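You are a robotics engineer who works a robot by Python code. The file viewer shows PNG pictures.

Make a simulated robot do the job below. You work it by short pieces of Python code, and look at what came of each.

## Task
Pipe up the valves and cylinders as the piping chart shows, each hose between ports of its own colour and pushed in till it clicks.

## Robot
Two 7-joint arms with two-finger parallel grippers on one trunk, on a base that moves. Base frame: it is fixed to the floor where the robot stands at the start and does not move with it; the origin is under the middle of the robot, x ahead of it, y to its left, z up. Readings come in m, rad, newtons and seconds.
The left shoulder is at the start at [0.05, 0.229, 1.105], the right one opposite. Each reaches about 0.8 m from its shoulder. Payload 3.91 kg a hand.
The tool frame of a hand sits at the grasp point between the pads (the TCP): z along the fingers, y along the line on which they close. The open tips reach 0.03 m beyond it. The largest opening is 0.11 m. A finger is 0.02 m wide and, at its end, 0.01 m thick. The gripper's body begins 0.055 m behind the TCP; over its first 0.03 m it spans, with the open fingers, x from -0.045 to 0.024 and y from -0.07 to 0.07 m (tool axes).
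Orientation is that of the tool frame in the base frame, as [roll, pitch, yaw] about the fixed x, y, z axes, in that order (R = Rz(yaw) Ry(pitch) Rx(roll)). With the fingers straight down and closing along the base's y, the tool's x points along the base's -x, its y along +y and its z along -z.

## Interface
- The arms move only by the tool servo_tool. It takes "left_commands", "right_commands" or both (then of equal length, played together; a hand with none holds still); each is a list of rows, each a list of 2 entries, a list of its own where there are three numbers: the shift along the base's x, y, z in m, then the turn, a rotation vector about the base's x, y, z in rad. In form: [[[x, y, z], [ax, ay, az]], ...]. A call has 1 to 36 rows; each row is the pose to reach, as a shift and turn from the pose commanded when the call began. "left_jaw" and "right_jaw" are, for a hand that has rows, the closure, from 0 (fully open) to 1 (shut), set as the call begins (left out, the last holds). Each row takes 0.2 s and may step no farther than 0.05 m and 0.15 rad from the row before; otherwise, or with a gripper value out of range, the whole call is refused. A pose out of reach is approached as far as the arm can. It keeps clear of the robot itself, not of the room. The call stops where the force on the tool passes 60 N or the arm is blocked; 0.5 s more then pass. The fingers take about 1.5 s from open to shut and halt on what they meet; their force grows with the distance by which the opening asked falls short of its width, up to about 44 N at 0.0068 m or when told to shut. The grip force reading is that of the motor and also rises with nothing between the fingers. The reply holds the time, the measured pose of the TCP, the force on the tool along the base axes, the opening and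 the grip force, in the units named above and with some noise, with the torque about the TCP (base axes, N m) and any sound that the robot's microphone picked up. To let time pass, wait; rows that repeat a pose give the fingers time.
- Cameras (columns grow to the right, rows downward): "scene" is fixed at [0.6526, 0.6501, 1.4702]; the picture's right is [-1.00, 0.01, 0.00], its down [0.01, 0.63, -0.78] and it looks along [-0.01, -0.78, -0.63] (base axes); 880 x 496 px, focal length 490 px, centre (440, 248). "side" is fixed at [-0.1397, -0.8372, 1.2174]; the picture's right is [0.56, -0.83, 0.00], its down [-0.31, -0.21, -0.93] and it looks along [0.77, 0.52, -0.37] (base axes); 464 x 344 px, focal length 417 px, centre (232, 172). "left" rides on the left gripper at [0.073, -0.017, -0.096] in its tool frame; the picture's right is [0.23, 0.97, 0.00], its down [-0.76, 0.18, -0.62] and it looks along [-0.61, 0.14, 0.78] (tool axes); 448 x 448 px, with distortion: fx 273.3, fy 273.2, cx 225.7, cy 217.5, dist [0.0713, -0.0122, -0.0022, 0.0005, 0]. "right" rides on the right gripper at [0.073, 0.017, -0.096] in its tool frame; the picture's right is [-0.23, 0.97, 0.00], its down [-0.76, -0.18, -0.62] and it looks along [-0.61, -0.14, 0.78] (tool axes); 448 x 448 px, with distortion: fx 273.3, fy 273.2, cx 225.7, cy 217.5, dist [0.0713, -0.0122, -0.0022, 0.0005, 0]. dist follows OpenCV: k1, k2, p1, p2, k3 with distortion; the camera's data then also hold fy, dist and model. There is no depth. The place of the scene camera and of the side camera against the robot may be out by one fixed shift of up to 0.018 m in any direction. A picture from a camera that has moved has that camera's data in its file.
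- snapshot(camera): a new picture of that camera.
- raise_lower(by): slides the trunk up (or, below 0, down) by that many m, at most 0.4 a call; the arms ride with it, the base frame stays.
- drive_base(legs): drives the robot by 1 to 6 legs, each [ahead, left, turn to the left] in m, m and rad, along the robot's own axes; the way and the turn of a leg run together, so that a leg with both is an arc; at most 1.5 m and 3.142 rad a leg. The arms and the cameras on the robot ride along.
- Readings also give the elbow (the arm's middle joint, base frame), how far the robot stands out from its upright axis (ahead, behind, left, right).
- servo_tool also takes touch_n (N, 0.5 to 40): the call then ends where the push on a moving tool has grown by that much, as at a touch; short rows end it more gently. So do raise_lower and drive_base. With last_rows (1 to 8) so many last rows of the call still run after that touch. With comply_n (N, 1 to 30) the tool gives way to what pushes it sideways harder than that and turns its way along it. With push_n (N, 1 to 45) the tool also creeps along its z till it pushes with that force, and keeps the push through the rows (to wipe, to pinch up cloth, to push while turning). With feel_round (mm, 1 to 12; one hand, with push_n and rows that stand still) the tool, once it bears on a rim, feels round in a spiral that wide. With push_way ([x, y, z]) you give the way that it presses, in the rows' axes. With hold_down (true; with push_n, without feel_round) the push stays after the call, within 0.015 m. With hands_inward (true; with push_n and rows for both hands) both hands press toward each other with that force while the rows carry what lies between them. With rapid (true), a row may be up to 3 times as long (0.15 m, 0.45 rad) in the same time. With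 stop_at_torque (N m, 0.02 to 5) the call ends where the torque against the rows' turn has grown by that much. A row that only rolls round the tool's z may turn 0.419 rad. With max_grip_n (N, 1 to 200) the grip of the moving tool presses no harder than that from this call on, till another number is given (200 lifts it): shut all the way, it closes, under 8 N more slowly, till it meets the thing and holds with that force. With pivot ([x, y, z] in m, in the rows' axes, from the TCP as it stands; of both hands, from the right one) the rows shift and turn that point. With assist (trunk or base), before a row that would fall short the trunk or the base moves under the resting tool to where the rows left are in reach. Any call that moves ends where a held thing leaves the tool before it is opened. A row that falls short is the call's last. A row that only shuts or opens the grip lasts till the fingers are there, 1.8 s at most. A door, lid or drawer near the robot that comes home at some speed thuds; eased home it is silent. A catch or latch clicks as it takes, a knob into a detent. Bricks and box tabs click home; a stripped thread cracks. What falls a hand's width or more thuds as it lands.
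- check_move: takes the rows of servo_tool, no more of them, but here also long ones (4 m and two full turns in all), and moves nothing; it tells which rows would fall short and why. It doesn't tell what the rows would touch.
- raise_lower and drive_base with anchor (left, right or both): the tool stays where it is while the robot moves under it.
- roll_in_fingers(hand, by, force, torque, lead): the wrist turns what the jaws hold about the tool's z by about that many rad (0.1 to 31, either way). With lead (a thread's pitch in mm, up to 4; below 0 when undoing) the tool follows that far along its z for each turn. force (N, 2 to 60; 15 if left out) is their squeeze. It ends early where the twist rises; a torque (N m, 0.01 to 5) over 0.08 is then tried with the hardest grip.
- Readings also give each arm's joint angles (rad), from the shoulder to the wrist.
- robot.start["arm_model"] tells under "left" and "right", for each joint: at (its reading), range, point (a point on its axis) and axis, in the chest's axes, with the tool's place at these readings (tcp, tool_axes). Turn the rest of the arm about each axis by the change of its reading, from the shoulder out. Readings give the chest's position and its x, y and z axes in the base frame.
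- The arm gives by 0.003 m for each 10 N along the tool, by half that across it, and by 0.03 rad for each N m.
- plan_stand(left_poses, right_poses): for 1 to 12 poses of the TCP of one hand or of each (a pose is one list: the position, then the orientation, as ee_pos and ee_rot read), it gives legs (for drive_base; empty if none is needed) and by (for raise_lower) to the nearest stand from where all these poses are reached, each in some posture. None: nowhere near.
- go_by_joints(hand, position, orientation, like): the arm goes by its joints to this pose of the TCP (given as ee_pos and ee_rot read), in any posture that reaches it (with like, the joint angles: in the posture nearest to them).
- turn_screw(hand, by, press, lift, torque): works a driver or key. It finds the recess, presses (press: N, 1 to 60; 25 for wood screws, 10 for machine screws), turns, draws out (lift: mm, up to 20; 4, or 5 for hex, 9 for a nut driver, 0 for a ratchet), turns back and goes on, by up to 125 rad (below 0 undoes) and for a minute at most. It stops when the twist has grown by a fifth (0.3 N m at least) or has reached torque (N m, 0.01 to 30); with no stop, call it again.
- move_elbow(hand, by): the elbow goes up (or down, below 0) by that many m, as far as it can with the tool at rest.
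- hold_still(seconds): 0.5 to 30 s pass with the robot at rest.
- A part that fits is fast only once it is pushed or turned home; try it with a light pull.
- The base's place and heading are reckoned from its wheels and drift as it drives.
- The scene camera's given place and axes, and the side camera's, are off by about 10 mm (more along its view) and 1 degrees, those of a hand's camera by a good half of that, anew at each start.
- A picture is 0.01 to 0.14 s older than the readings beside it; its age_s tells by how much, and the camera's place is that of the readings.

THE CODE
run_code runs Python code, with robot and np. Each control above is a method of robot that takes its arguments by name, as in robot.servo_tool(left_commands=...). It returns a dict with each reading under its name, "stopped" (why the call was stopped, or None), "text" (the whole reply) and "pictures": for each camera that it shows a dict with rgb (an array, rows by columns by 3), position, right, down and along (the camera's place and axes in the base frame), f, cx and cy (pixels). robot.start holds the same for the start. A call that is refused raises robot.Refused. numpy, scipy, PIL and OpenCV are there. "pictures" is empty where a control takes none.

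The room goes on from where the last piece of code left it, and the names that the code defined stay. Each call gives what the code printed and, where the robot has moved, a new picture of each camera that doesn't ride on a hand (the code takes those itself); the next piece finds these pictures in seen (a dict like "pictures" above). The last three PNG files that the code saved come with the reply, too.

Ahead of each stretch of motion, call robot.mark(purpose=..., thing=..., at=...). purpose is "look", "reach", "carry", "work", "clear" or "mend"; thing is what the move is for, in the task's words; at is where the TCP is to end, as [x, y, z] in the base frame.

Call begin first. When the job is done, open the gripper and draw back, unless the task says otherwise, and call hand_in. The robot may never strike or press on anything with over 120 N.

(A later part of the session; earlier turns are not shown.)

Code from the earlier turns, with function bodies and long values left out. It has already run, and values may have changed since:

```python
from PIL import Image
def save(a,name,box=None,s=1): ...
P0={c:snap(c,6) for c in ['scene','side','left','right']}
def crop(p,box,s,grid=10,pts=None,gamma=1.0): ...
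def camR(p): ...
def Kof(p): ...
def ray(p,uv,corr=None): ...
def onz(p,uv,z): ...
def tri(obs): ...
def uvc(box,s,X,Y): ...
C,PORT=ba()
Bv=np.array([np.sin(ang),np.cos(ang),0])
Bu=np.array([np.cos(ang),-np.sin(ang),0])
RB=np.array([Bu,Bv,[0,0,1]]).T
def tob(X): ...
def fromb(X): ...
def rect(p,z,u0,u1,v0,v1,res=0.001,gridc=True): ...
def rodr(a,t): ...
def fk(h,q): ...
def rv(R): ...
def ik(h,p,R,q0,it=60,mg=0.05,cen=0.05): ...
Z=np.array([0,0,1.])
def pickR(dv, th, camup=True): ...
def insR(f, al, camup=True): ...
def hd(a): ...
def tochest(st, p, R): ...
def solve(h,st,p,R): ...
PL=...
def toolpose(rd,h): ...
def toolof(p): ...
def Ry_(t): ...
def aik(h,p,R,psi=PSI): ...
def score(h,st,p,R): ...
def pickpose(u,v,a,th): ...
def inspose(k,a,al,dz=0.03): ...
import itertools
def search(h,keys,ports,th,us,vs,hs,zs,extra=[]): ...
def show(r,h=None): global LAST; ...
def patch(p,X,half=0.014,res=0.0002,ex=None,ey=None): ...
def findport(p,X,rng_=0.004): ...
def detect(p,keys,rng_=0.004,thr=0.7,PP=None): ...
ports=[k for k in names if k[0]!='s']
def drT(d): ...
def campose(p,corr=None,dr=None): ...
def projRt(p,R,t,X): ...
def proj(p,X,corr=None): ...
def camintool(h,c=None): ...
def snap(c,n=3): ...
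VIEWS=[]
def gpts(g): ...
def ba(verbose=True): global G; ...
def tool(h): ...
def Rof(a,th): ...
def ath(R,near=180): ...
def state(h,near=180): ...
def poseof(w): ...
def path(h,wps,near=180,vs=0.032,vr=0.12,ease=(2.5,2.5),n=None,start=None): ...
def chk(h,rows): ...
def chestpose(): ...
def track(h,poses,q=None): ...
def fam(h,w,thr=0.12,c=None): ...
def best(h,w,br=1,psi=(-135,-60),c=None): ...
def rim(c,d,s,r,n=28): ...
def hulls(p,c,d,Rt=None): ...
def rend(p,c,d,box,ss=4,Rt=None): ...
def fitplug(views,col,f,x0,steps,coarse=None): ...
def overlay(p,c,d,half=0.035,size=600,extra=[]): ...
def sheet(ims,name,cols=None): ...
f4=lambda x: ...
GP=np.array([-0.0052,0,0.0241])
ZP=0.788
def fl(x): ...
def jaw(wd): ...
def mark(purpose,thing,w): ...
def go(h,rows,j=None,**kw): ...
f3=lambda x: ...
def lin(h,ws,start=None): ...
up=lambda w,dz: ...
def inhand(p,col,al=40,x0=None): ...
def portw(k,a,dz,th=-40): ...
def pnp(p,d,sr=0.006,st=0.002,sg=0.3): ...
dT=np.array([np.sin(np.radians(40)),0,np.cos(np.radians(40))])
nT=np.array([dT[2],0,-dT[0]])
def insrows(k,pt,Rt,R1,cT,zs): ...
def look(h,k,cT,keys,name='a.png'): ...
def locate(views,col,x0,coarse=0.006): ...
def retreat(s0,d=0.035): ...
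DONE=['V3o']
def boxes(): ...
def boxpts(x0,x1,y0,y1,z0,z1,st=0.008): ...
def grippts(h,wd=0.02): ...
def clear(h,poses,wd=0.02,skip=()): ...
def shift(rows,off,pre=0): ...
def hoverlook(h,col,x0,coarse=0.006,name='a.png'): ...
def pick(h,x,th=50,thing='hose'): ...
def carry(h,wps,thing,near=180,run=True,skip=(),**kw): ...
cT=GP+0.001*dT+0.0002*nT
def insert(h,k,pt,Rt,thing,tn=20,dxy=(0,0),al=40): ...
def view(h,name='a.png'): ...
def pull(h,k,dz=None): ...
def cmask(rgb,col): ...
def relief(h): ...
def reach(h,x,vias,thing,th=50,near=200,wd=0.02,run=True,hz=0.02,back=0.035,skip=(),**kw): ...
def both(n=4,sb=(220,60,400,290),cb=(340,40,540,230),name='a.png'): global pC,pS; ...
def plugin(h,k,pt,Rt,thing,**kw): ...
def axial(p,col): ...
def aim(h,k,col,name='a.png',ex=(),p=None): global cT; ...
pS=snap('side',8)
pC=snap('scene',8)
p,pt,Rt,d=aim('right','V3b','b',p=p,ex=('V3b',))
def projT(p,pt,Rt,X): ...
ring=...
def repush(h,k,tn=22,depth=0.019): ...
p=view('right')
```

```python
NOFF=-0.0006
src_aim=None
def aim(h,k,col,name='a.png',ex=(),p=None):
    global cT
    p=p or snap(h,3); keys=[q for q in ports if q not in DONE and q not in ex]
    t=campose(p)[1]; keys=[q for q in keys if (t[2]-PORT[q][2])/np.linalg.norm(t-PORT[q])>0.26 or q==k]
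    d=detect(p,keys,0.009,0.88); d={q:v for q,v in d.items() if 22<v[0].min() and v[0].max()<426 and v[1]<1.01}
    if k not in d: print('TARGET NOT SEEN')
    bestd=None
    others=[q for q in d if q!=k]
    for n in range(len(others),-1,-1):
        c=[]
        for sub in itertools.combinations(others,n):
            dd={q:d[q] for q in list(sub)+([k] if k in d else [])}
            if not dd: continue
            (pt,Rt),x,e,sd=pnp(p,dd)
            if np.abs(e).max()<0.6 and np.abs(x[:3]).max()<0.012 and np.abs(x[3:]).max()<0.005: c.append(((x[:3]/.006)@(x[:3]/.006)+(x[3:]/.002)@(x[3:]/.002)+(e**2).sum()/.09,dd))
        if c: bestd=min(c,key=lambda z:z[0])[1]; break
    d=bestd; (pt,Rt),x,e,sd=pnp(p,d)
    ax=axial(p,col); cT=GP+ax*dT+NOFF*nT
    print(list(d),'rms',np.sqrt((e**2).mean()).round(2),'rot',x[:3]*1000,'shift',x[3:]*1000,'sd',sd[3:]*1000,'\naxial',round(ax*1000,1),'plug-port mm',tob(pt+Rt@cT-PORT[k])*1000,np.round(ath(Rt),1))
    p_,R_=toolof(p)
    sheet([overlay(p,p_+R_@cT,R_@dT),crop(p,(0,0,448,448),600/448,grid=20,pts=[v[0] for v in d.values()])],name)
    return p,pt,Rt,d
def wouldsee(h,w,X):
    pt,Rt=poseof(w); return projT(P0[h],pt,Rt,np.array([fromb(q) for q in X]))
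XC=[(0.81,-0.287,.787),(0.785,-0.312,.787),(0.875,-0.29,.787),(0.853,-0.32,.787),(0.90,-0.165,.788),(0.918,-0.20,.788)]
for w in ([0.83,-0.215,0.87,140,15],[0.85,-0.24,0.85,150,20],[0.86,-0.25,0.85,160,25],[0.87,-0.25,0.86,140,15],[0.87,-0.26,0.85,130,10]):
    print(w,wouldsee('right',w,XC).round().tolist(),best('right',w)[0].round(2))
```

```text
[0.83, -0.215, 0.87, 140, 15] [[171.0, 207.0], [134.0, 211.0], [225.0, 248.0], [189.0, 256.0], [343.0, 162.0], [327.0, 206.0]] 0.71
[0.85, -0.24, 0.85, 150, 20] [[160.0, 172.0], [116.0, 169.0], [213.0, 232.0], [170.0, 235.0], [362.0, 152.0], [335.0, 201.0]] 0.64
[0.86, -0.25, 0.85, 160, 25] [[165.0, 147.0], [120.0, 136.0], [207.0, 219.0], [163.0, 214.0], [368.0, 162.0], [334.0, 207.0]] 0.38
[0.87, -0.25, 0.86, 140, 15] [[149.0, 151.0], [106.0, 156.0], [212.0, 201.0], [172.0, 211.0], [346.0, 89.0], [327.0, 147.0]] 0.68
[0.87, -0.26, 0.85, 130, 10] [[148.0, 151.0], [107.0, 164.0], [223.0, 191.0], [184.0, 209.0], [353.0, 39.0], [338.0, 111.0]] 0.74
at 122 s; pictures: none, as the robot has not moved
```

```python
wL=[0.885,-0.218,0.855,135,18]
print(wouldsee('right',wL,XC).round().tolist())
s0=state('right',268)
rows,poses=path('right',[retreat(s0,0.04),[0.62,-0.17,0.94,240,-25],[0.78,-0.245,0.935,180,0],wL],near=268)
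rows=shift(rows,relief('right'),2); t=chk('right',rows); print(len(rows),t,clear('right',poses[1:],0.019,skip=('V3b','V3bplug')))
if t.startswith('every'):
    mark('reach','black hose, first end',wL)
    r=go('right',rows,jaw(0.019))
    pK=snap('right',8)
    crop(pK,(40,60,400,290),4,gamma=.55,grid=20).save('a.png')
```

```text
[[116.0, 186.0], [77.0, 194.0], [183.0, 229.0], [145.0, 242.0], [295.0, 116.0], [285.0, 170.0]]
28 every row is in reach {'body': (56.9, 'wall', 24), 'cam': (104.6, 'V4o', 0), 'wrist': (46.7, 'wall', 24), 'fing': (12.2, 'V3oplug', 0)}
t 128.0 stop: None | b [ 0.8849 -0.2198  0.8825] F [0.1, -0.1, -0.3] w 0.0193 0.1 q [1.524, 0.838, -1.911, 0.864, -1.025, 1.314, -1.78]
    right joints allow a turn about the tool's z of : [4.887, -1.222]
at 128 s; pictures: scene, side, a.png
```

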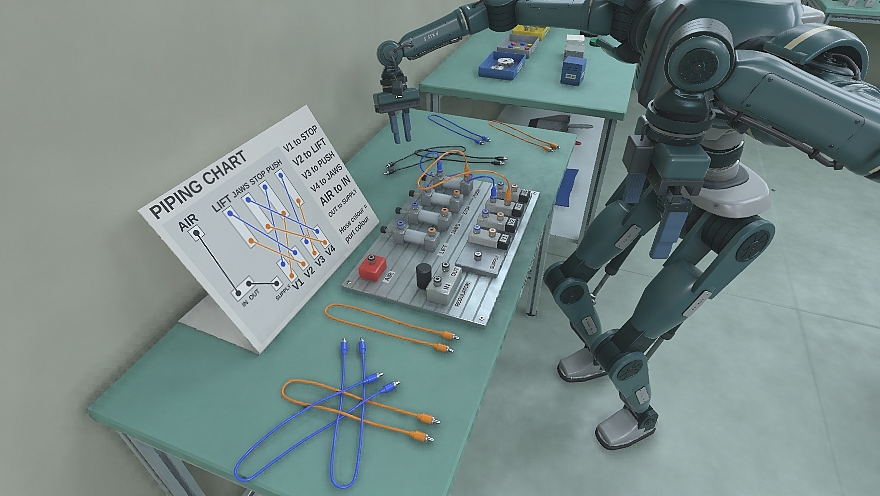

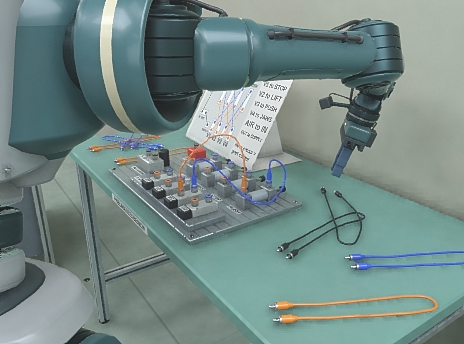

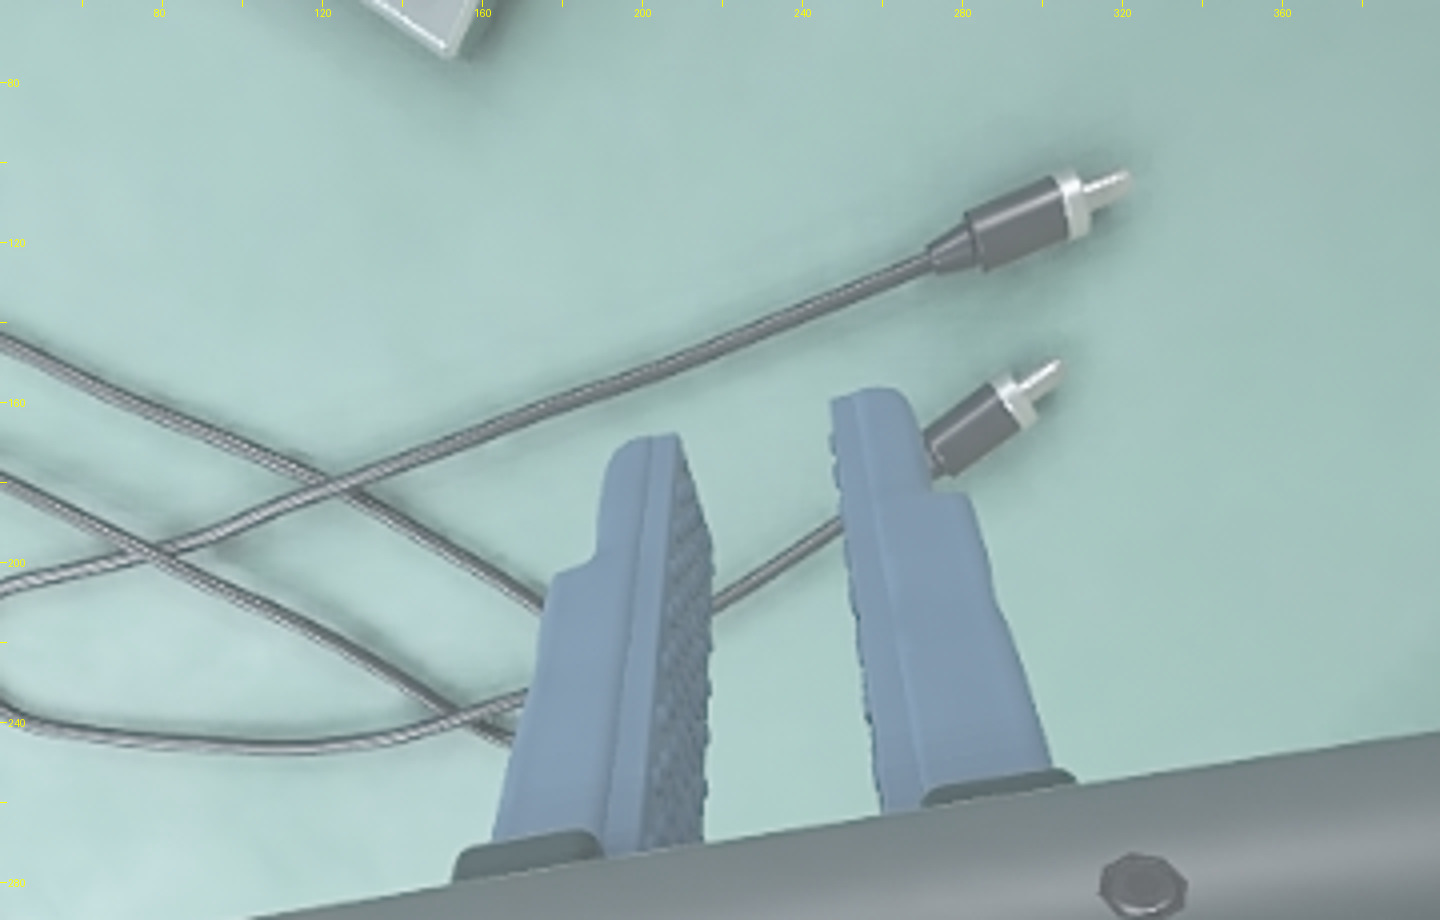

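```python
pK=snap('right',20)
def enh(p,box,s):
    a=p['rgb'][box[1]:box[3],box[0]:box[2]]; a=np.clip((a-30)/(150-30),0,1)*255
    return Image.fromarray(a.astype(np.uint8)).resize((a.shape[1]*s,a.shape[0]*s),Image.LANCZOS)
sheet([enh(pK,(100,160,146,200),12),enh(pK,(55,178,101,218),12),enh(pK,(130,220,176,260),12)],'a.png')
for nm,x0 in [('K2y',(0.90,-0.165,50)),('K2x',(0.918,-0.2,72))]:
    PL[nm]=locate([pK],'k',x0,0.006)
rect(pK,0.785,0.70,0.96,-0.42,-0.12,0.0003).save('b.png')
```

```text
plug [ 0.8986 -0.1669 52.5182] 0.64
plug [ 0.9146 -0.1999 75.1727] 0.12
at 128 s; pictures: a.png, b.png
```

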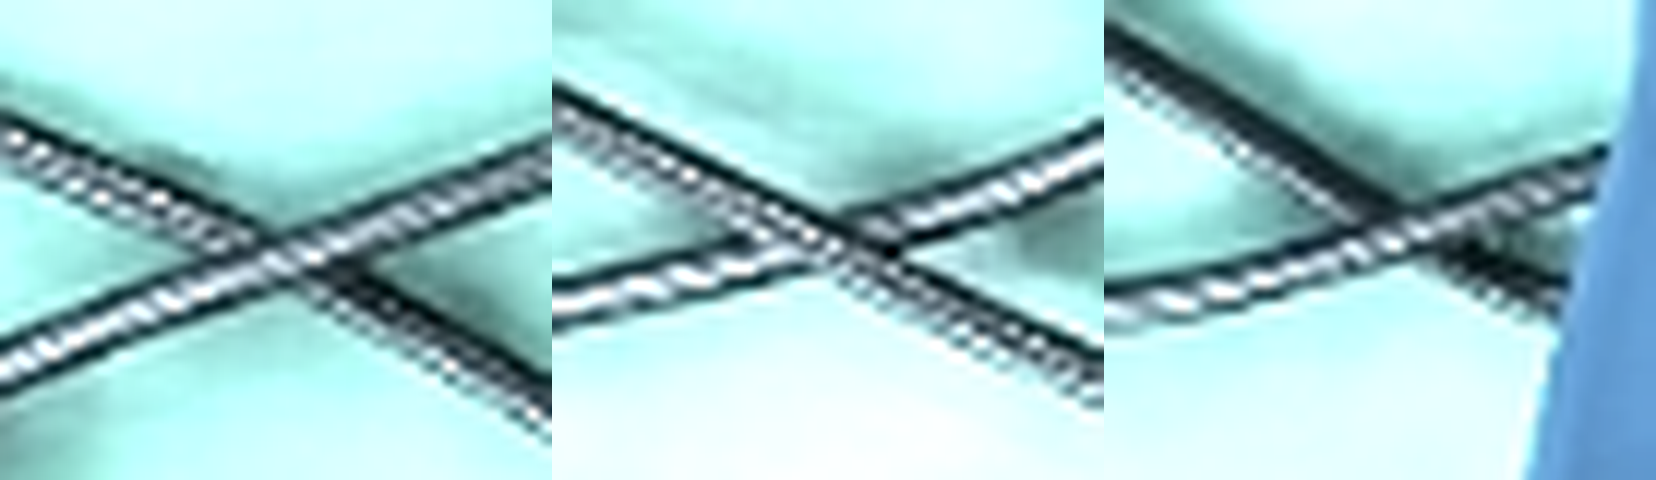

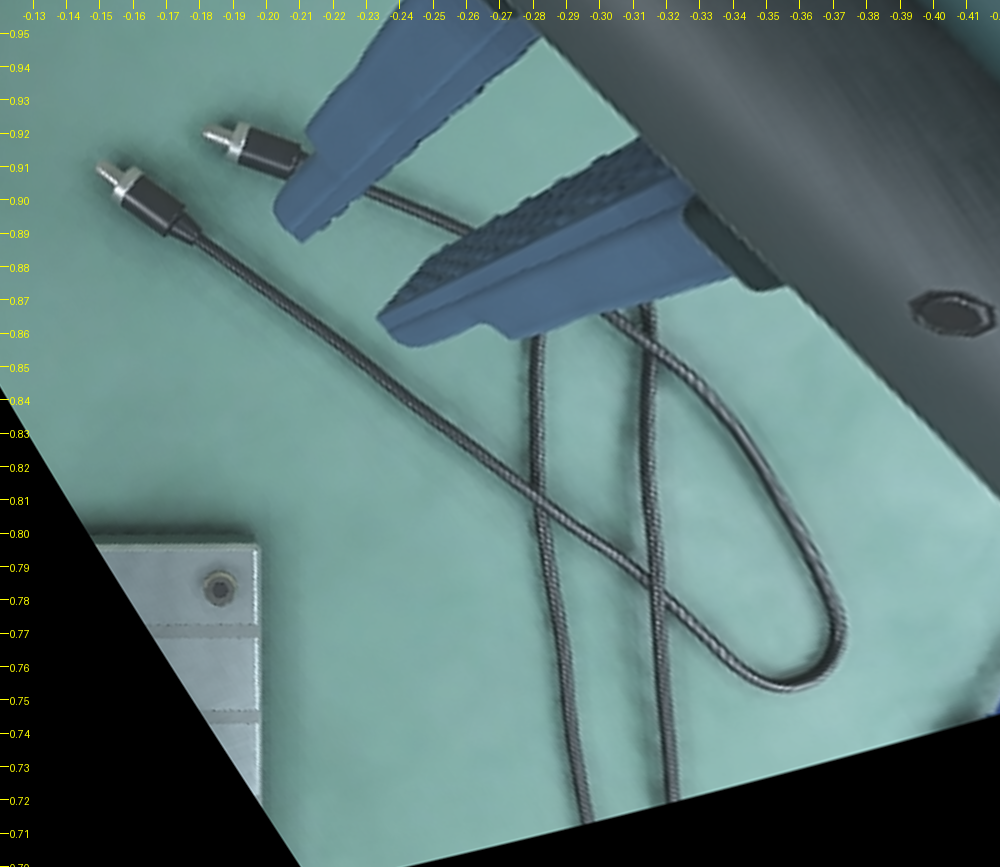

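```python
def bestany(h,w,c=None):
    out=[best(h,w,br,psi=(-150,-40),c=c)[0] for br in (0,1)]; return [round(float(o),2) for o in out]
for uv in [(0.86,-0.19),(0.88,-0.15),(0.56,-0.28),(0.60,-0.28),(0.52,-0.27)]:
    for th in (50,40):
        print(uv,th,[(a,bestany('right',[*uv,ZP,a,th])) for a in (210,230,250,270,290,310,340)])
for uv,a in [((0.86,-0.19),285),((0.56,-0.28),270),((0.6,-0.28),270),((0.56,-0.27),240)]:
    print(uv,clear('right',[poseof([*uv,ZP,a,50])]))
def stand(u,v,hdg,z): return fromb([u,v,z]),RB@rodr(Z,np.radians(hdg))
LP=dict(O1=(0.56,0.323,180),O2=(0.53,0.487,180),B1=(0.70,0.39,-63),B2=(0.627,0.44,-124),Kb=(0.86,-0.19,-75),Kf=(0.56,-0.28,-90))
for st in [(0.2,0.3,-38,1.165),(0.2,0.2,-38,1.165),(0.2,0.1,-38,1.165),(0.2,0.05,-38,1.165),(0.2,0.15,-25,1.165),(0.2,0.1,-15,1.165)]:
    print(st,{k:round(float(best('left',[u,v,ZP,a,50],c=stand(*st))[0]),2) for k,(u,v,a) in LP.items()})
```

```text
(0.86, -0.19) 50 [(210, [-9.0, -9.0]), (230, [-9.0, -9.0]), (250, [-9.0, -9.0]), (270, [-9.0, -9.0]), (290, [0.15, 0.15]), (310, [0.45, 0.45]), (340, [0.58, 0.39])]
(0.86, -0.19) 40 [(210, [-9.0, -9.0]), (230, [-9.0, -9.0]), (250, [-9.0, -9.0]), (270, [-9.0, -9.0]), (290, [0.39, 0.39]), (310, [0.54, 0.54]), (340, [0.67, 0.5])]
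(0.88, -0.15) 50 [(210, [-9.0, -9.0]), (230, [-9.0, -9.0]), (250, [-9.0, -9.0]), (270, [-9.0, -9.0]), (290, [-9.0, -9.0]), (310, [0.33, 0.33]), (340, [0.62, 0.44])]
(0.88, -0.15) 40 [(210, [-9.0, -9.0]), (230, [-9.0, -9.0]), (250, [-9.0, -9.0]), (270, [-9.0, -9.0]), (290, [-9.0, -9.0]), (310, [0.44, 0.44]), (340, [0.7, 0.56])]
(0.56, -0.28) 50 [(210, [0.49, 0.49]), (230, [0.42, 0.42]), (250, [0.36, 0.36]), (270, [0.31, 0.31]), (290, [0.27, 0.26]), (310, [0.2, 0.2]), (340, [0.07, 0.05])]
(0.56, -0.28) 40 [(210, [0.57, 0.57]), (230, [0.5, 0.5]), (250, [0.42, 0.42]), (270, [0.38, 0.36]), (290, [0.32, 0.25]), (310, [0.27, 0.16]), (340, [0.15, 0.05])]
(0.6, -0.28) 50 [(210, [0.45, 0.45]), (230, [0.38, 0.38]), (250, [0.34, 0.29]), (270, [0.3, 0.21]), (290, [0.27, 0.14]), (310, [0.21, 0.1]), (340, [0.11, 0.01])]
(0.6, -0.28) 40 [(210, [0.55, 0.55]), (230, [0.46, 0.46]), (250, [0.41, 0.35]), (270, [0.37, 0.22]), (290, [0.33, 0.13]), (310, [0.3, 0.06]), (340, [0.19, 0.16])]
(0.52, -0.27) 50 [(210, [0.55, 0.55]), (230, [0.45, 0.45]), (250, [0.4, 0.4]), (270, [0.34, 0.34]), (290, [0.29, 0.29]), (310, [0.21, 0.21]), (340, [0.08, 0.08])]
(0.52, -0.27) 40 [(210, [0.59, 0.59]), (230, [0.53, 0.53]), (250, [0.45, 0.45]), (270, [0.39, 0.39]), (290, [0.33, 0.33]), (310, [0.28, 0.26]), (340, [0.15, 0.1])]
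(0.86, -0.19) {'body': (0.1, 'PUSHrod', 0), 'cam': (82.0, 'PUSHbplug', 0), 'wrist': (28.5, 'STOProd', 0), 'fing': (20.2, 'PUSHrod', 0)}
(0.56, -0.28) {'body': (13.4, 'board', 0), 'cam': (121.6, 'V4o', 0), 'wrist': (15.5, 'V4o', 0), 'fing': (42.6, 'board', 0)}
(0.6, -0.28) {'body': (10.7, 'PUSHo', 0), 'cam': (117.7, 'PUSHoplug', 0), 'wrist': (15.5, 'V4o', 0), 'fing': (42.6, 'board', 0)}
(0.56, -0.27) {'body': (1.0, 'V4b', 0), 'cam': (108.1, 'V4o', 0), 'wrist': (7.3, 'V4b', 0), 'fing': (31.6, 'board', 0)}
(0.2, 0.3, -38, 1.165) {'O1': 0.68, 'O2': 0.63, 'B1': 0.46, 'B2': 0.51, 'Kb': -9.0, 'Kf': -9.0}
(0.2, 0.2, -38, 1.165) {'O1': 0.64, 'O2': 0.17, 'B1': 0.42, 'B2': 0.35, 'Kb': -9.0, 'Kf': 0.41}
(0.2, 0.1, -38, 1.165) {'O1': 0.51, 'O2': 0.07, 'B1': 0.42, 'B2': 0.24, 'Kb': 0.49, 'Kf': 0.33}
(0.2, 0.05, -38, 1.165) {'O1': 0.26, 'O2': -0.04, 'B1': 0.42, 'B2': 0.2, 'Kb': 0.69, 'Kf': 0.29}
(0.2, 0.15, -25, 1.165) {'O1': 0.53, 'O2': 0.33, 'B1': 0.62, 'B2': 0.66, 'Kb': -9.0, 'Kf': 0.27}
(0.2, 0.1, -15, 1.165) {'O1': 0.45, 'O2': 0.22, 'B1': 0.93, 'B2': 0.53, 'Kb': -9.0, 'Kf': 0.23}
at 128 s; pictures: none, as the robot has not moved
```

```python
def approach(h,x,vias,thing,th=50,near=200,wd=None,hz=0.02):
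    wH=np.r_[x[:2],ZP+hz,x[2],th]
    rows,poses=path(h,list(vias)+[wH],near=near); t=chk(h,rows)
    cl=clear(h,poses,0.02); cp=clear(h,[poseof(np.r_[x[:2],ZP,x[2],th])],0.02); print(len(rows),t,'\npath',cl,'\npick',cp)
    if t.startswith('every') and min(v[0] for v in list(cl.values())+list(cp.values()))>3:
        mark('reach',thing,wH); r=go(h,rows,None if wd is None else jaw(wd)); return not r['stopped']
def pick(h,x,th=50,back=0.0006):
    w=np.array([x[0]-back*np.cos(np.radians(x[2])),x[1]-back*np.sin(np.radians(x[2])),ZP,x[2],th]); z0=state(h,x[2])[2]-ZP
    zs=[z for z in (.034,.029,.024,.019,.014,.009) if z<z0-.003]+[.005,.002,.0008,-.0002,-.0012,-.0022,-.0032,-.0042,-.0052]
    r=go(h,lin(h,[up(w,z) for z in zs]),touch_n=2.5); s=state(h,x[2]); print('at',s)
    if not r['stopped'] or abs(s[2]-ZP)>0.003: print('UNEXPECTED'); return False
    r=go(h,[[[0,0,0.0003],[0,0,0]]]*3,1.0)
    return 0.009<r[h+'_width']<0.0125
x=PL['K2x']
if approach('right',x,[[0.908,-0.205,0.832,90,44]],'black hose, first end',near=135):
    p,x=hoverlook('right','k',x)
```

```text
13 every row is in reach 
path {'body': (46.4, 'table', 12), 'cam': (94.5, 'wall', 10), 'wrist': (39.1, 'wall', 3), 'fing': (89.5, 'board', 12)} 
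pick {'body': (26.4, 'table', 0), 'cam': (94.9, 'wall', 0), 'wrist': (64.3, 'table', 0), 'fing': (86.6, 'board', 0)}
t 131.0 stop: None | b [ 0.9119 -0.2157  0.827 ] F [-0.2, 0.5, 0.1] w 0.0193 0.0 q [1.115, 1.07, -1.634, 1.079, -0.506, 0.555, -1.414]
    right joints allow a turn about the tool's z of : [4.887, -1.745]
plug [ 0.9134 -0.2013 64.7245] 0.8
hand [ 0.9133 -0.1992  0.8073 75.2694 49.6405]
at 131 s; pictures: scene, side, a.png
```

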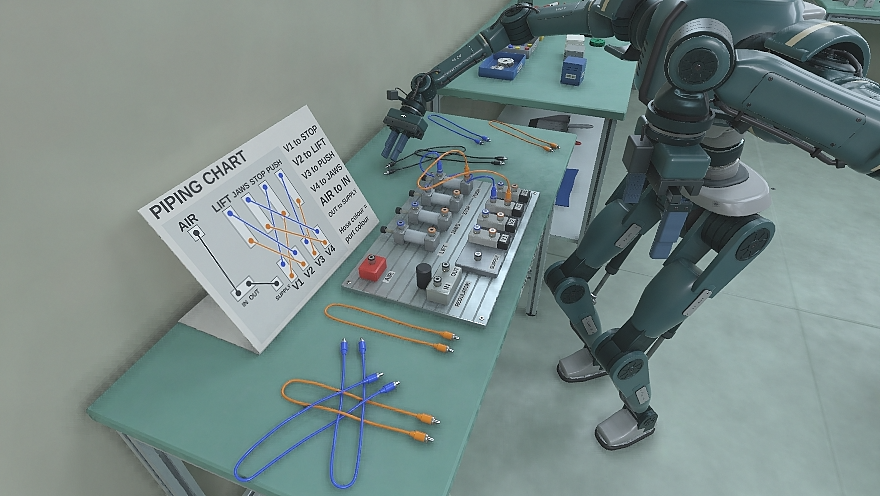

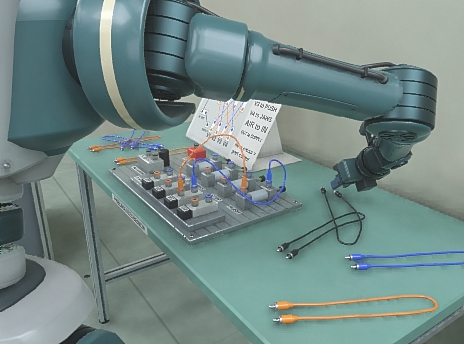

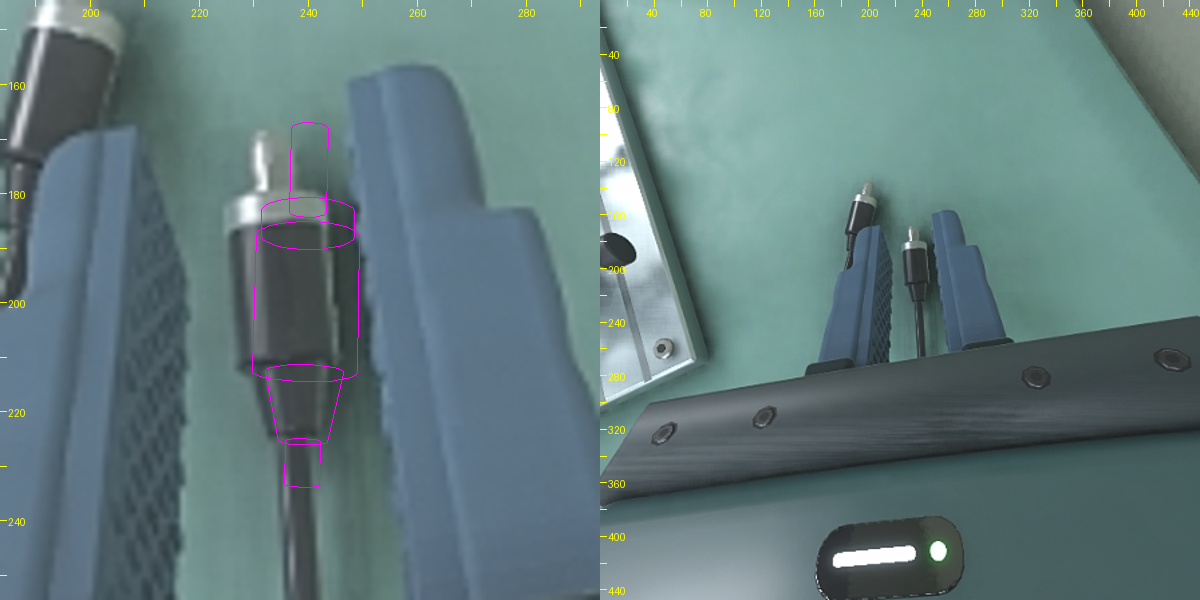

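```python
for q in [(233,198),(247,200),(222,200),(230,182),(260,200),(210,210),(242,198)]: print(q,p['rgb'][q[1],q[0]].round())
def cmask(rgb,col):
    r,g,b=[rgb[...,i].astype(np.float32) for i in range(3)]; s=r+g+b+30
    if col=='o': return np.clip(((r-b)/s+0.03)/0.22,0,1)
    if col=='b': return np.clip(((b-g)/s-0.055)/0.12,0,1)
    gr=(g>r+12)&(g>b-5); m=np.median(g[gr]) if gr.any() else 170
    return np.clip((0.95*m-g)/(0.2*m),0,1)*np.clip((0.075-(b-r)/s)/0.03,0,1)*np.clip((0.07-(g-r)/s)/0.035,0,1)
x=locate([p],'k',PL['K2x'],0.003)
sheet([overlay(p,*f3(x)),crop(np.repeat(cmask(p['rgb'][150:250,190:290],'k')[...,None],3,2)*255,(0,0,100,100),6)],'a.png')
```

```text
(233, 198) [49. 55. 57.]
(247, 200) [37. 47. 44.]
(222, 200) [ 82. 110. 106.]
(230, 182) [231. 240. 244.]
(260, 200) [ 79. 104. 127.]
(210, 210) [52. 66. 74.]
(242, 198) [46. 55. 53.]
plug [ 0.9121 -0.2002 67.8126] 0.58
at 131 s; pictures: a.png
```

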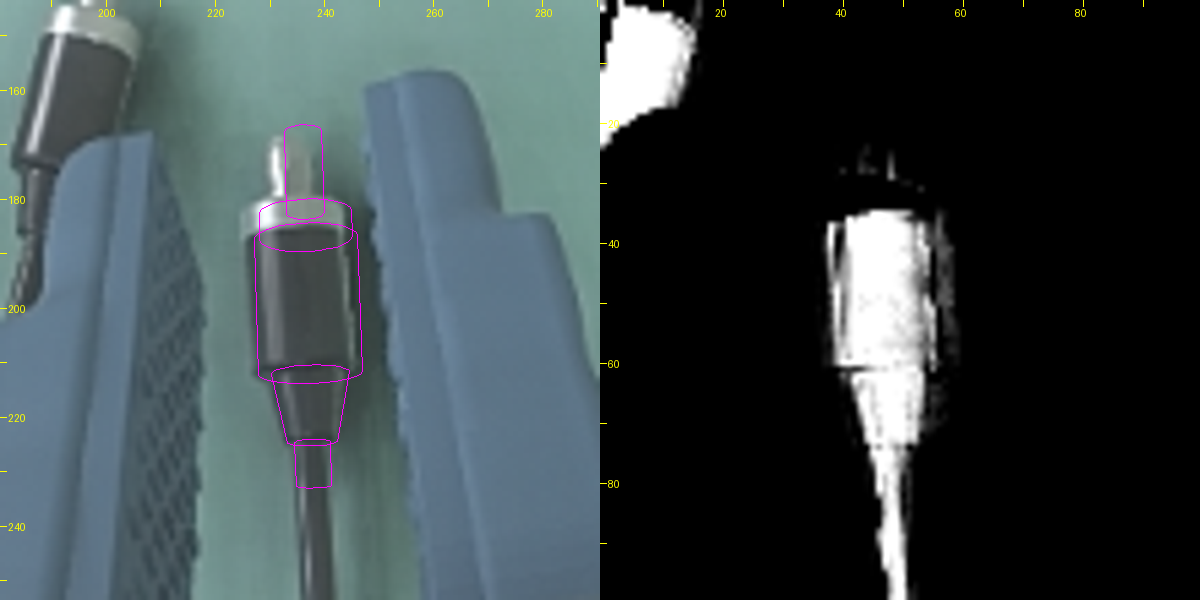

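```python
def manual(p,tip,tail):
    a=tob(onz(p,tip,ZP)); b=tob(onz(p,tail,ZP)); d=(a-b)/np.linalg.norm(a-b); c=(a-0.021*d+b+0.016*d)/2
    x=np.array([c[0],c[1],np.degrees(np.arctan2(d[1],d[0]))]); print('manual',x,np.linalg.norm(a-b)); return x
x=manual(p,(233.2,167.5),(238,224.5))
if pick('right',x):
    s=state('right',x[2])
    wps=[s+[-0.003,-0.005,0.05,0,-3],[0.85,-0.29,0.96,72,48],[0.775,-0.375,1.10,78,60],[0.77,-0.37,1.22,80,74],[0.785,-0.345,1.29,82,82]]
    rows,poses=path('right',wps,near=x[2],vs=0.026); t=chk('right',rows); print(len(rows),t)
    if t.startswith('every'):
        mark('work','black hose, drawn out of the other black hose',wps[-1])
        r=go('right',rows); both(n=2,sb=(240,60,420,290),cb=(360,40,560,230),name='b.png')
```

```text
manual [ 0.9115 -0.1998 70.8083] 0.03728427472061389
t 133.4 stop: stopped in row 10 (right hand): the force on the tool changed by as much as was asked; the commanded pose now lies on the row's line, as far along as the tool got | b [ 0.9084 -0.2171  0.8081] F [-0.4, 0.1, 0.1] w 0.0193 0.6 q [1.052, 1.065, -1.611, 1.103, -0.48, 0.449, -1.41]
    right joints allow a turn about the tool's z of : [5.061, -1.92]
    stopped in row 10 (right hand) : the force on the tool changed by as much as was asked; the commanded pose now lies on the row's line, as far along as the tool got
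at [ 0.9137 -0.1984  0.7862 70.9677 50.0783]
t 134.4 stop: None | b [ 0.9076 -0.2172  0.8067] F [0.5, 0.2, -0.3] w 0.0097 44.4 q [1.052, 1.068, -1.611, 1.11, -0.48, 0.445, -1.408]
    left_mean force : [0.08, 0.13, -0.49]
    right_mean force : [0.04, 0.03, -0.34]
    right joints allow a turn about the tool's z of : [5.061, -1.92]
25 every row is in reach
t 139.9 stop: None | b [ 0.7826 -0.3725  1.2996] F [0.0, -0.5, -0.6] w 0.0097 43.6 q [1.908, 1.789, -1.306, 1.648, -0.548, 1.145, -0.819]
    right joints allow a turn about the tool's z of : [4.887, -2.269]
at 140 s; pictures: scene, side, b.png
```

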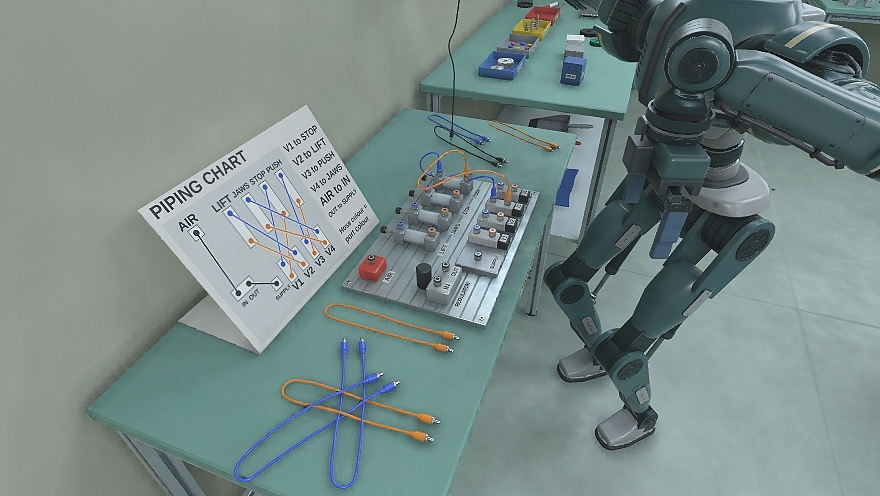

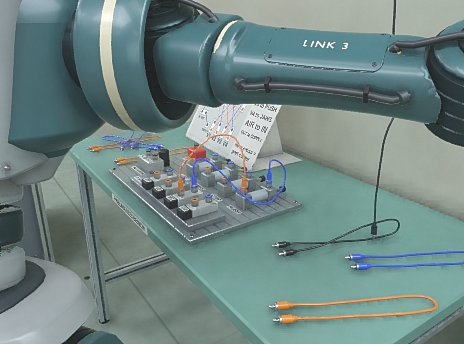

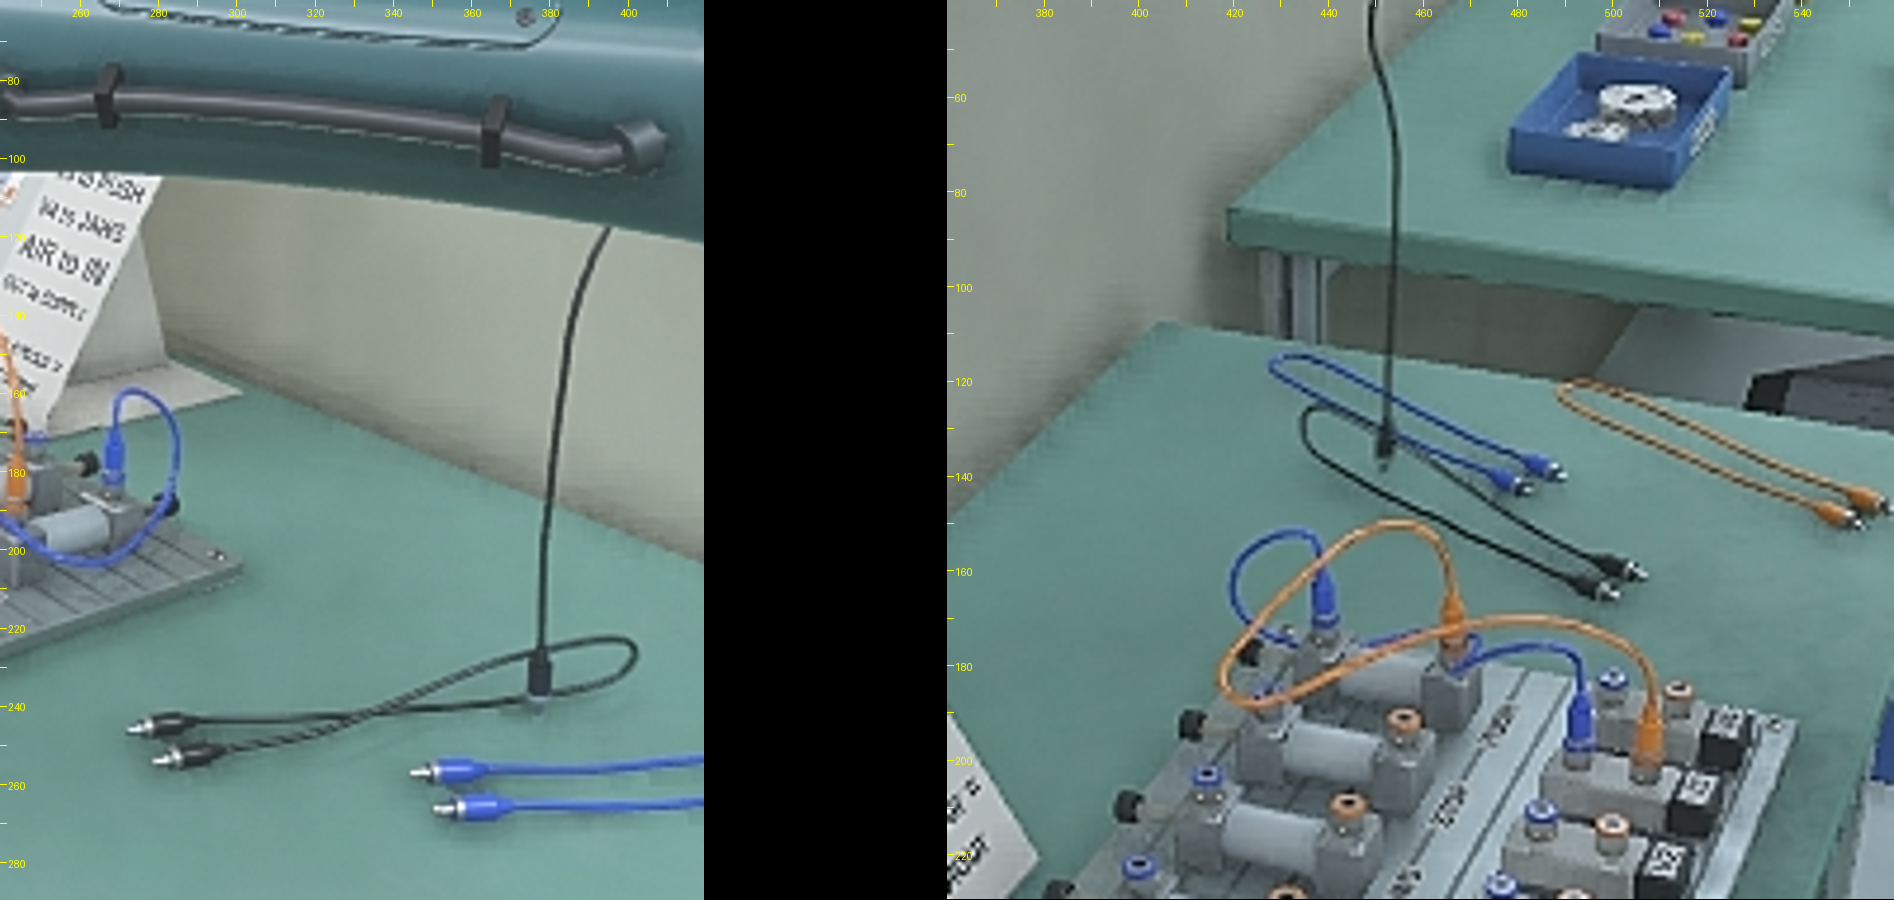

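```python
print(tob(tri([(pS,(377.3,231)),(pC,(452,133))])))
wps=[[0.795,-0.335,1.34,82,84],[0.85,-0.31,1.375,80,85]]
rows,poses=path('right',wps,near=82,vs=0.016); t=chk('right',rows); print(len(rows),t)
if t.startswith('every'):
    r=go('right',rows); both(n=1,sb=(240,60,420,290),cb=(360,40,560,230),name='b.png')
```

```text
[ 0.8066 -0.3986  0.8095]
11 every row is in reach
t 143.8 stop: None | b [ 0.846  -0.3342  1.3828] F [0.6, 0.6, -0.4] w 0.0097 44.3 q [1.941, 1.461, -1.178, 1.316, -0.707, 1.183, -0.698]
    right joints allow a turn about the tool's z of : [3.665, -2.269]
at 144 s; pictures: scene, side, b.png
```

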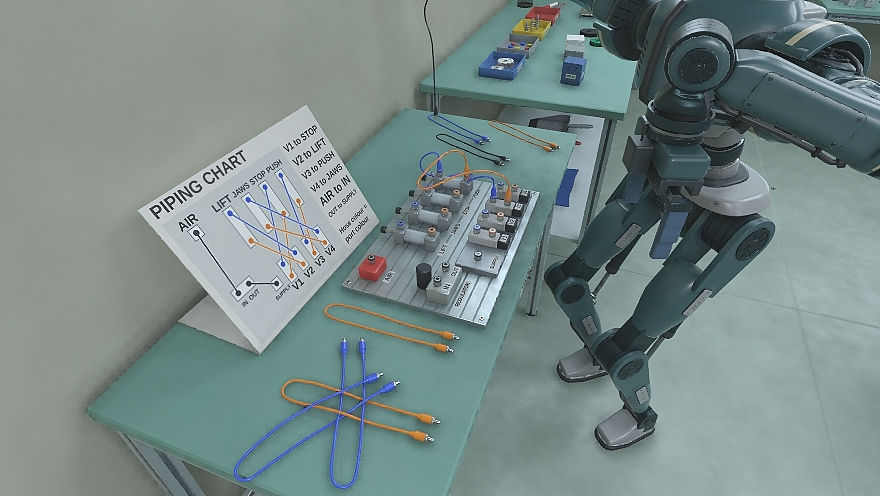

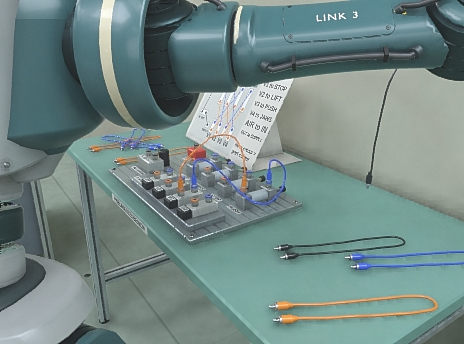

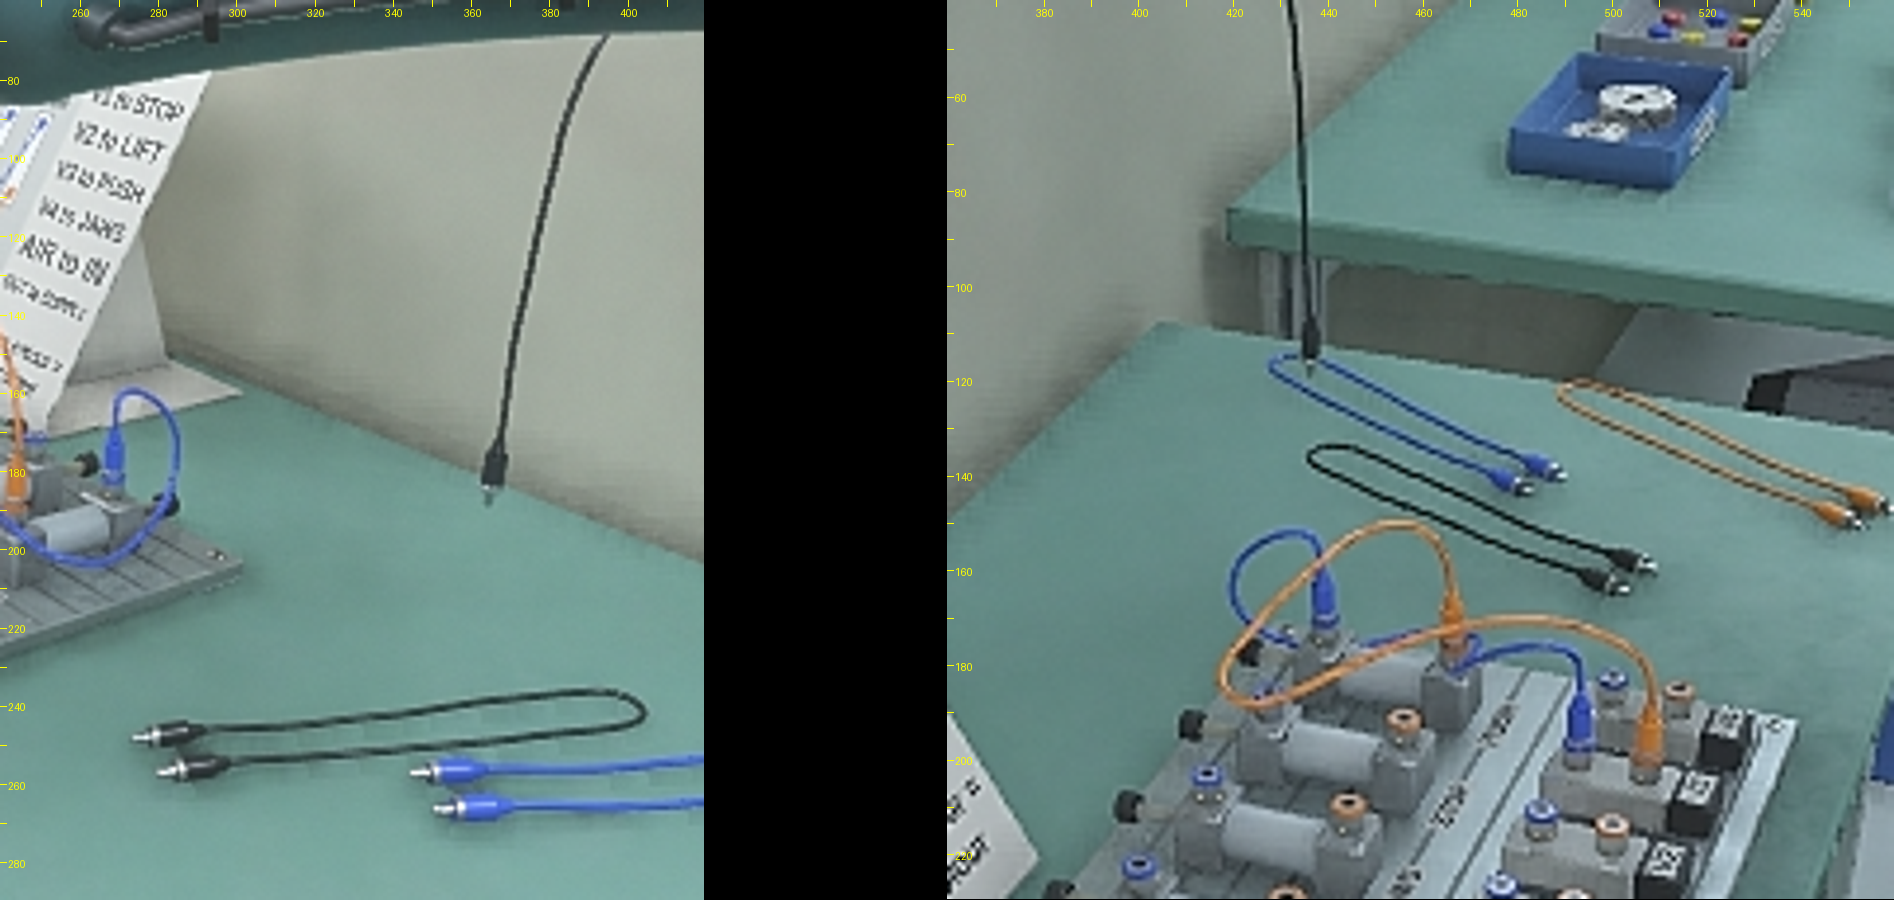

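```python
c,Rc=chestpose()
for dz in (0,-0.05,-0.1):
    cc=(c+Z*dz,Rc)
    print(dz,[(a,round(float(best('right',portw('AIR',a,0.012),c=cc)[0]),2)) for a in (200,210,220,230,240)],[round(float(best('right',[0.895,-0.2,ZP,289,th],c=cc,psi=(-150,-40))[0]),2) for th in (50,45,40)],[round(float(best('right',portw('IN',a,0.012),c=cc)[0]),2) for a in (210,225,240,270)])
wT=portw('AIR',225,0.036)
wps=[[0.905,-0.25,1.345,75,85],[0.91,-0.235,1.295,76,80],[0.875,-0.13,1.26,85,68],[0.835,-0.025,1.19,110,40],[0.79,0.10,1.05,170,-10],[0.758,0.195,0.925,218,-36],wT]
rows,poses=path('right',wps,near=80,vs=0.03); print(len(rows),chk('right',rows[:36]),clear('right',poses,0.012))
for o in track('right',poses)[::3]: print(np.round(o[0],4),np.round(o[1],2),o[2].round(2),o[3].round(2))
```

```text
0 [(200, -9.0), (210, -9.0), (220, 0.16), (230, 0.27), (240, 0.29)] [-9.0, -9.0, -0.01] [0.09, 0.24, 0.35, 0.05]
-0.05 [(200, -9.0), (210, 0.16), (220, 0.31), (230, 0.39), (240, 0.42)] [0.02, 0.18, 0.28] [0.12, 0.27, 0.38, 0.09]
-0.1 [(200, -0.05), (210, 0.24), (220, 0.35), (230, 0.42), (240, 0.45)] [0.27, 0.35, 0.39] [0.15, 0.29, 0.39, 0.09]
38 right hand would fall short: row 18, 19, 20, 21, 22, 23, 24, 25, 26, 27, 28 (row 18: the arm is stretched; short by 0.007 m and 0.052 rad; another posture of the arm reaches the last pose; with assist the robot looks for a place from which the rows are in reach) {'body': (61.9, 'knob', 37), 'cam': (51.3, 'LIFTo', 37), 'wrist': (98.7, 'knob', 37), 'fing': (24.6, 'AIR', 37)}
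0.0 0.85 [ 1.93  1.44 -1.17  1.31 -0.73  1.16 -0.68] [ 0.61 -0.6   1.2 ]
0.0 1.02 [ 1.82  1.34 -1.2   1.27 -0.77  0.99 -0.74] [ 0.63 -0.57  1.2 ]
0.0 1.01 [ 1.74  1.28 -1.24  1.31 -0.83  1.   -0.73] [ 0.64 -0.55  1.2 ]
0.0 0.91 [ 1.77  1.09 -1.27  1.26 -0.94  1.09 -0.66] [ 0.67 -0.5   1.21]
0.0 0.63 [ 1.82  0.8  -1.34  1.   -1.    1.37 -0.78] [ 0.68 -0.42  1.23]
0.0 0.38 [ 1.86  0.47 -1.45  0.6  -1.05  1.63 -1.05] [ 0.67 -0.32  1.25]
0.012 0.05 [ 1.86  0.09 -1.55  0.08 -1.17  1.83 -1.45] [ 0.62 -0.21  1.26]
0.0279 0.24 [ 1.83  0.11 -1.62  0.38 -1.27  1.77 -1.51] [ 0.62 -0.22  1.25]
0.0212 0.05 [ 1.77 -0.15 -1.72  0.08 -1.41  1.72 -1.88] [ 0.57 -0.15  1.23]
0.0078 0.19 [ 1.72 -0.19 -1.77  0.22 -1.53  1.55 -2.01] [ 0.57 -0.14  1.21]
0.0 0.29 [ 1.67 -0.11 -1.78  0.53 -1.7   1.34 -2.04] [ 0.59 -0.16  1.2 ]
0.0 0.36 [ 1.59 -0.04 -1.82  0.76 -1.87  1.08 -2.09] [ 0.6  -0.17  1.17]
0.0 0.33 [ 1.43 -0.07 -1.85  0.69 -2.02  0.8  -2.18] [ 0.59 -0.17  1.12]
at 145 s; pictures: scene, side
```

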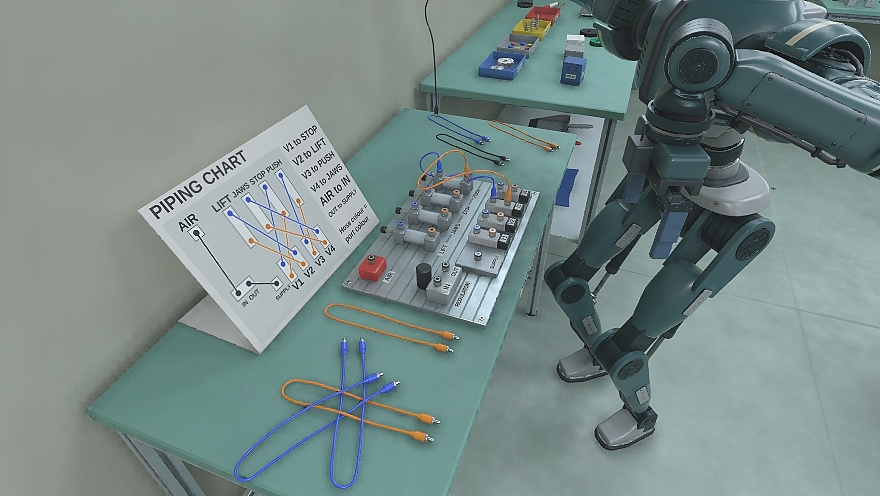

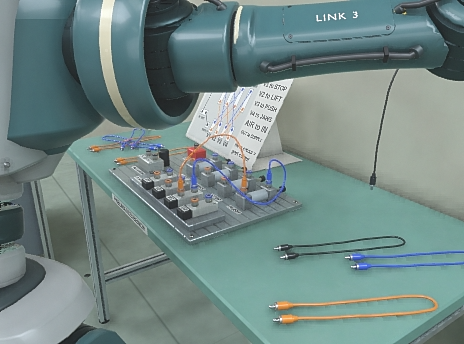

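```python
c,Rc=chestpose()
for nm,uv in [('knee',(570,292)),('knee front',(547,272)),('thigh',(600,215)),('thigh2',(625,182)),('pelvis',(648,160))]:
    t_,v_=ray(pC,uv); s_=(-0.15-Rc[:,1]@(t_-c))/(Rc[:,1]@v_); X=t_+s_*v_; print(nm,tob(X),Rc.T@(X-c))
cc=(c-0.08*Z,Rc)
wps=[[0.885,-0.19,1.255,85,68],[0.84,-0.12,1.16,120,35],[0.785,-0.04,1.06,185,-12],[0.762,0.12,0.965,222,-35],up(wT,0.02)+[0,-0.012,0,0,0],wT]
rows,poses=path('right',wps,near=80,vs=0.03,start=poseof([0.91,-0.26,1.295,76,82])); print(len(rows),clear('right',poses,0.012))
print([round(float(best('right',np.r_[tob(p_+R_@GP),ath(R_,150)],c=cc)[0]),2) for p_,R_ in poses])
```

```text
knee [ 0.3793 -0.289   0.4039] [ 0.1125 -0.15   -0.767 ]
knee front [ 0.4521 -0.2318  0.5117] [ 0.2051 -0.15   -0.6592]
thigh [ 0.3468 -0.3144  0.6838] [ 0.0713 -0.15   -0.4871]
thigh2 [ 0.3053 -0.347   0.7782] [ 0.0185 -0.15   -0.3927]
pelvis [ 0.2637 -0.3796  0.834 ] [-0.0344 -0.15   -0.3369]
36 {'body': (61.9, 'knob', 35), 'cam': (51.3, 'LIFTo', 35), 'wrist': (76.8, 'wall', 10), 'fing': (24.6, 'AIR', 35)}
[0.75, 0.75, 0.73, 0.69, 0.63, 0.55, 0.48, 0.4, 0.32, 0.24, 0.17, 0.12, 0.08, 0.09, 0.13, 0.16, 0.2, 0.24, 0.28, 0.33, 0.39, 0.43, 0.47, 0.52, 0.57, 0.63, 0.68, 0.72, 0.77, 0.74, 0.68, 0.62, 0.55, 0.47, 0.41, 0.39]
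at 145 s; pictures: none, as the robot has not moved
```

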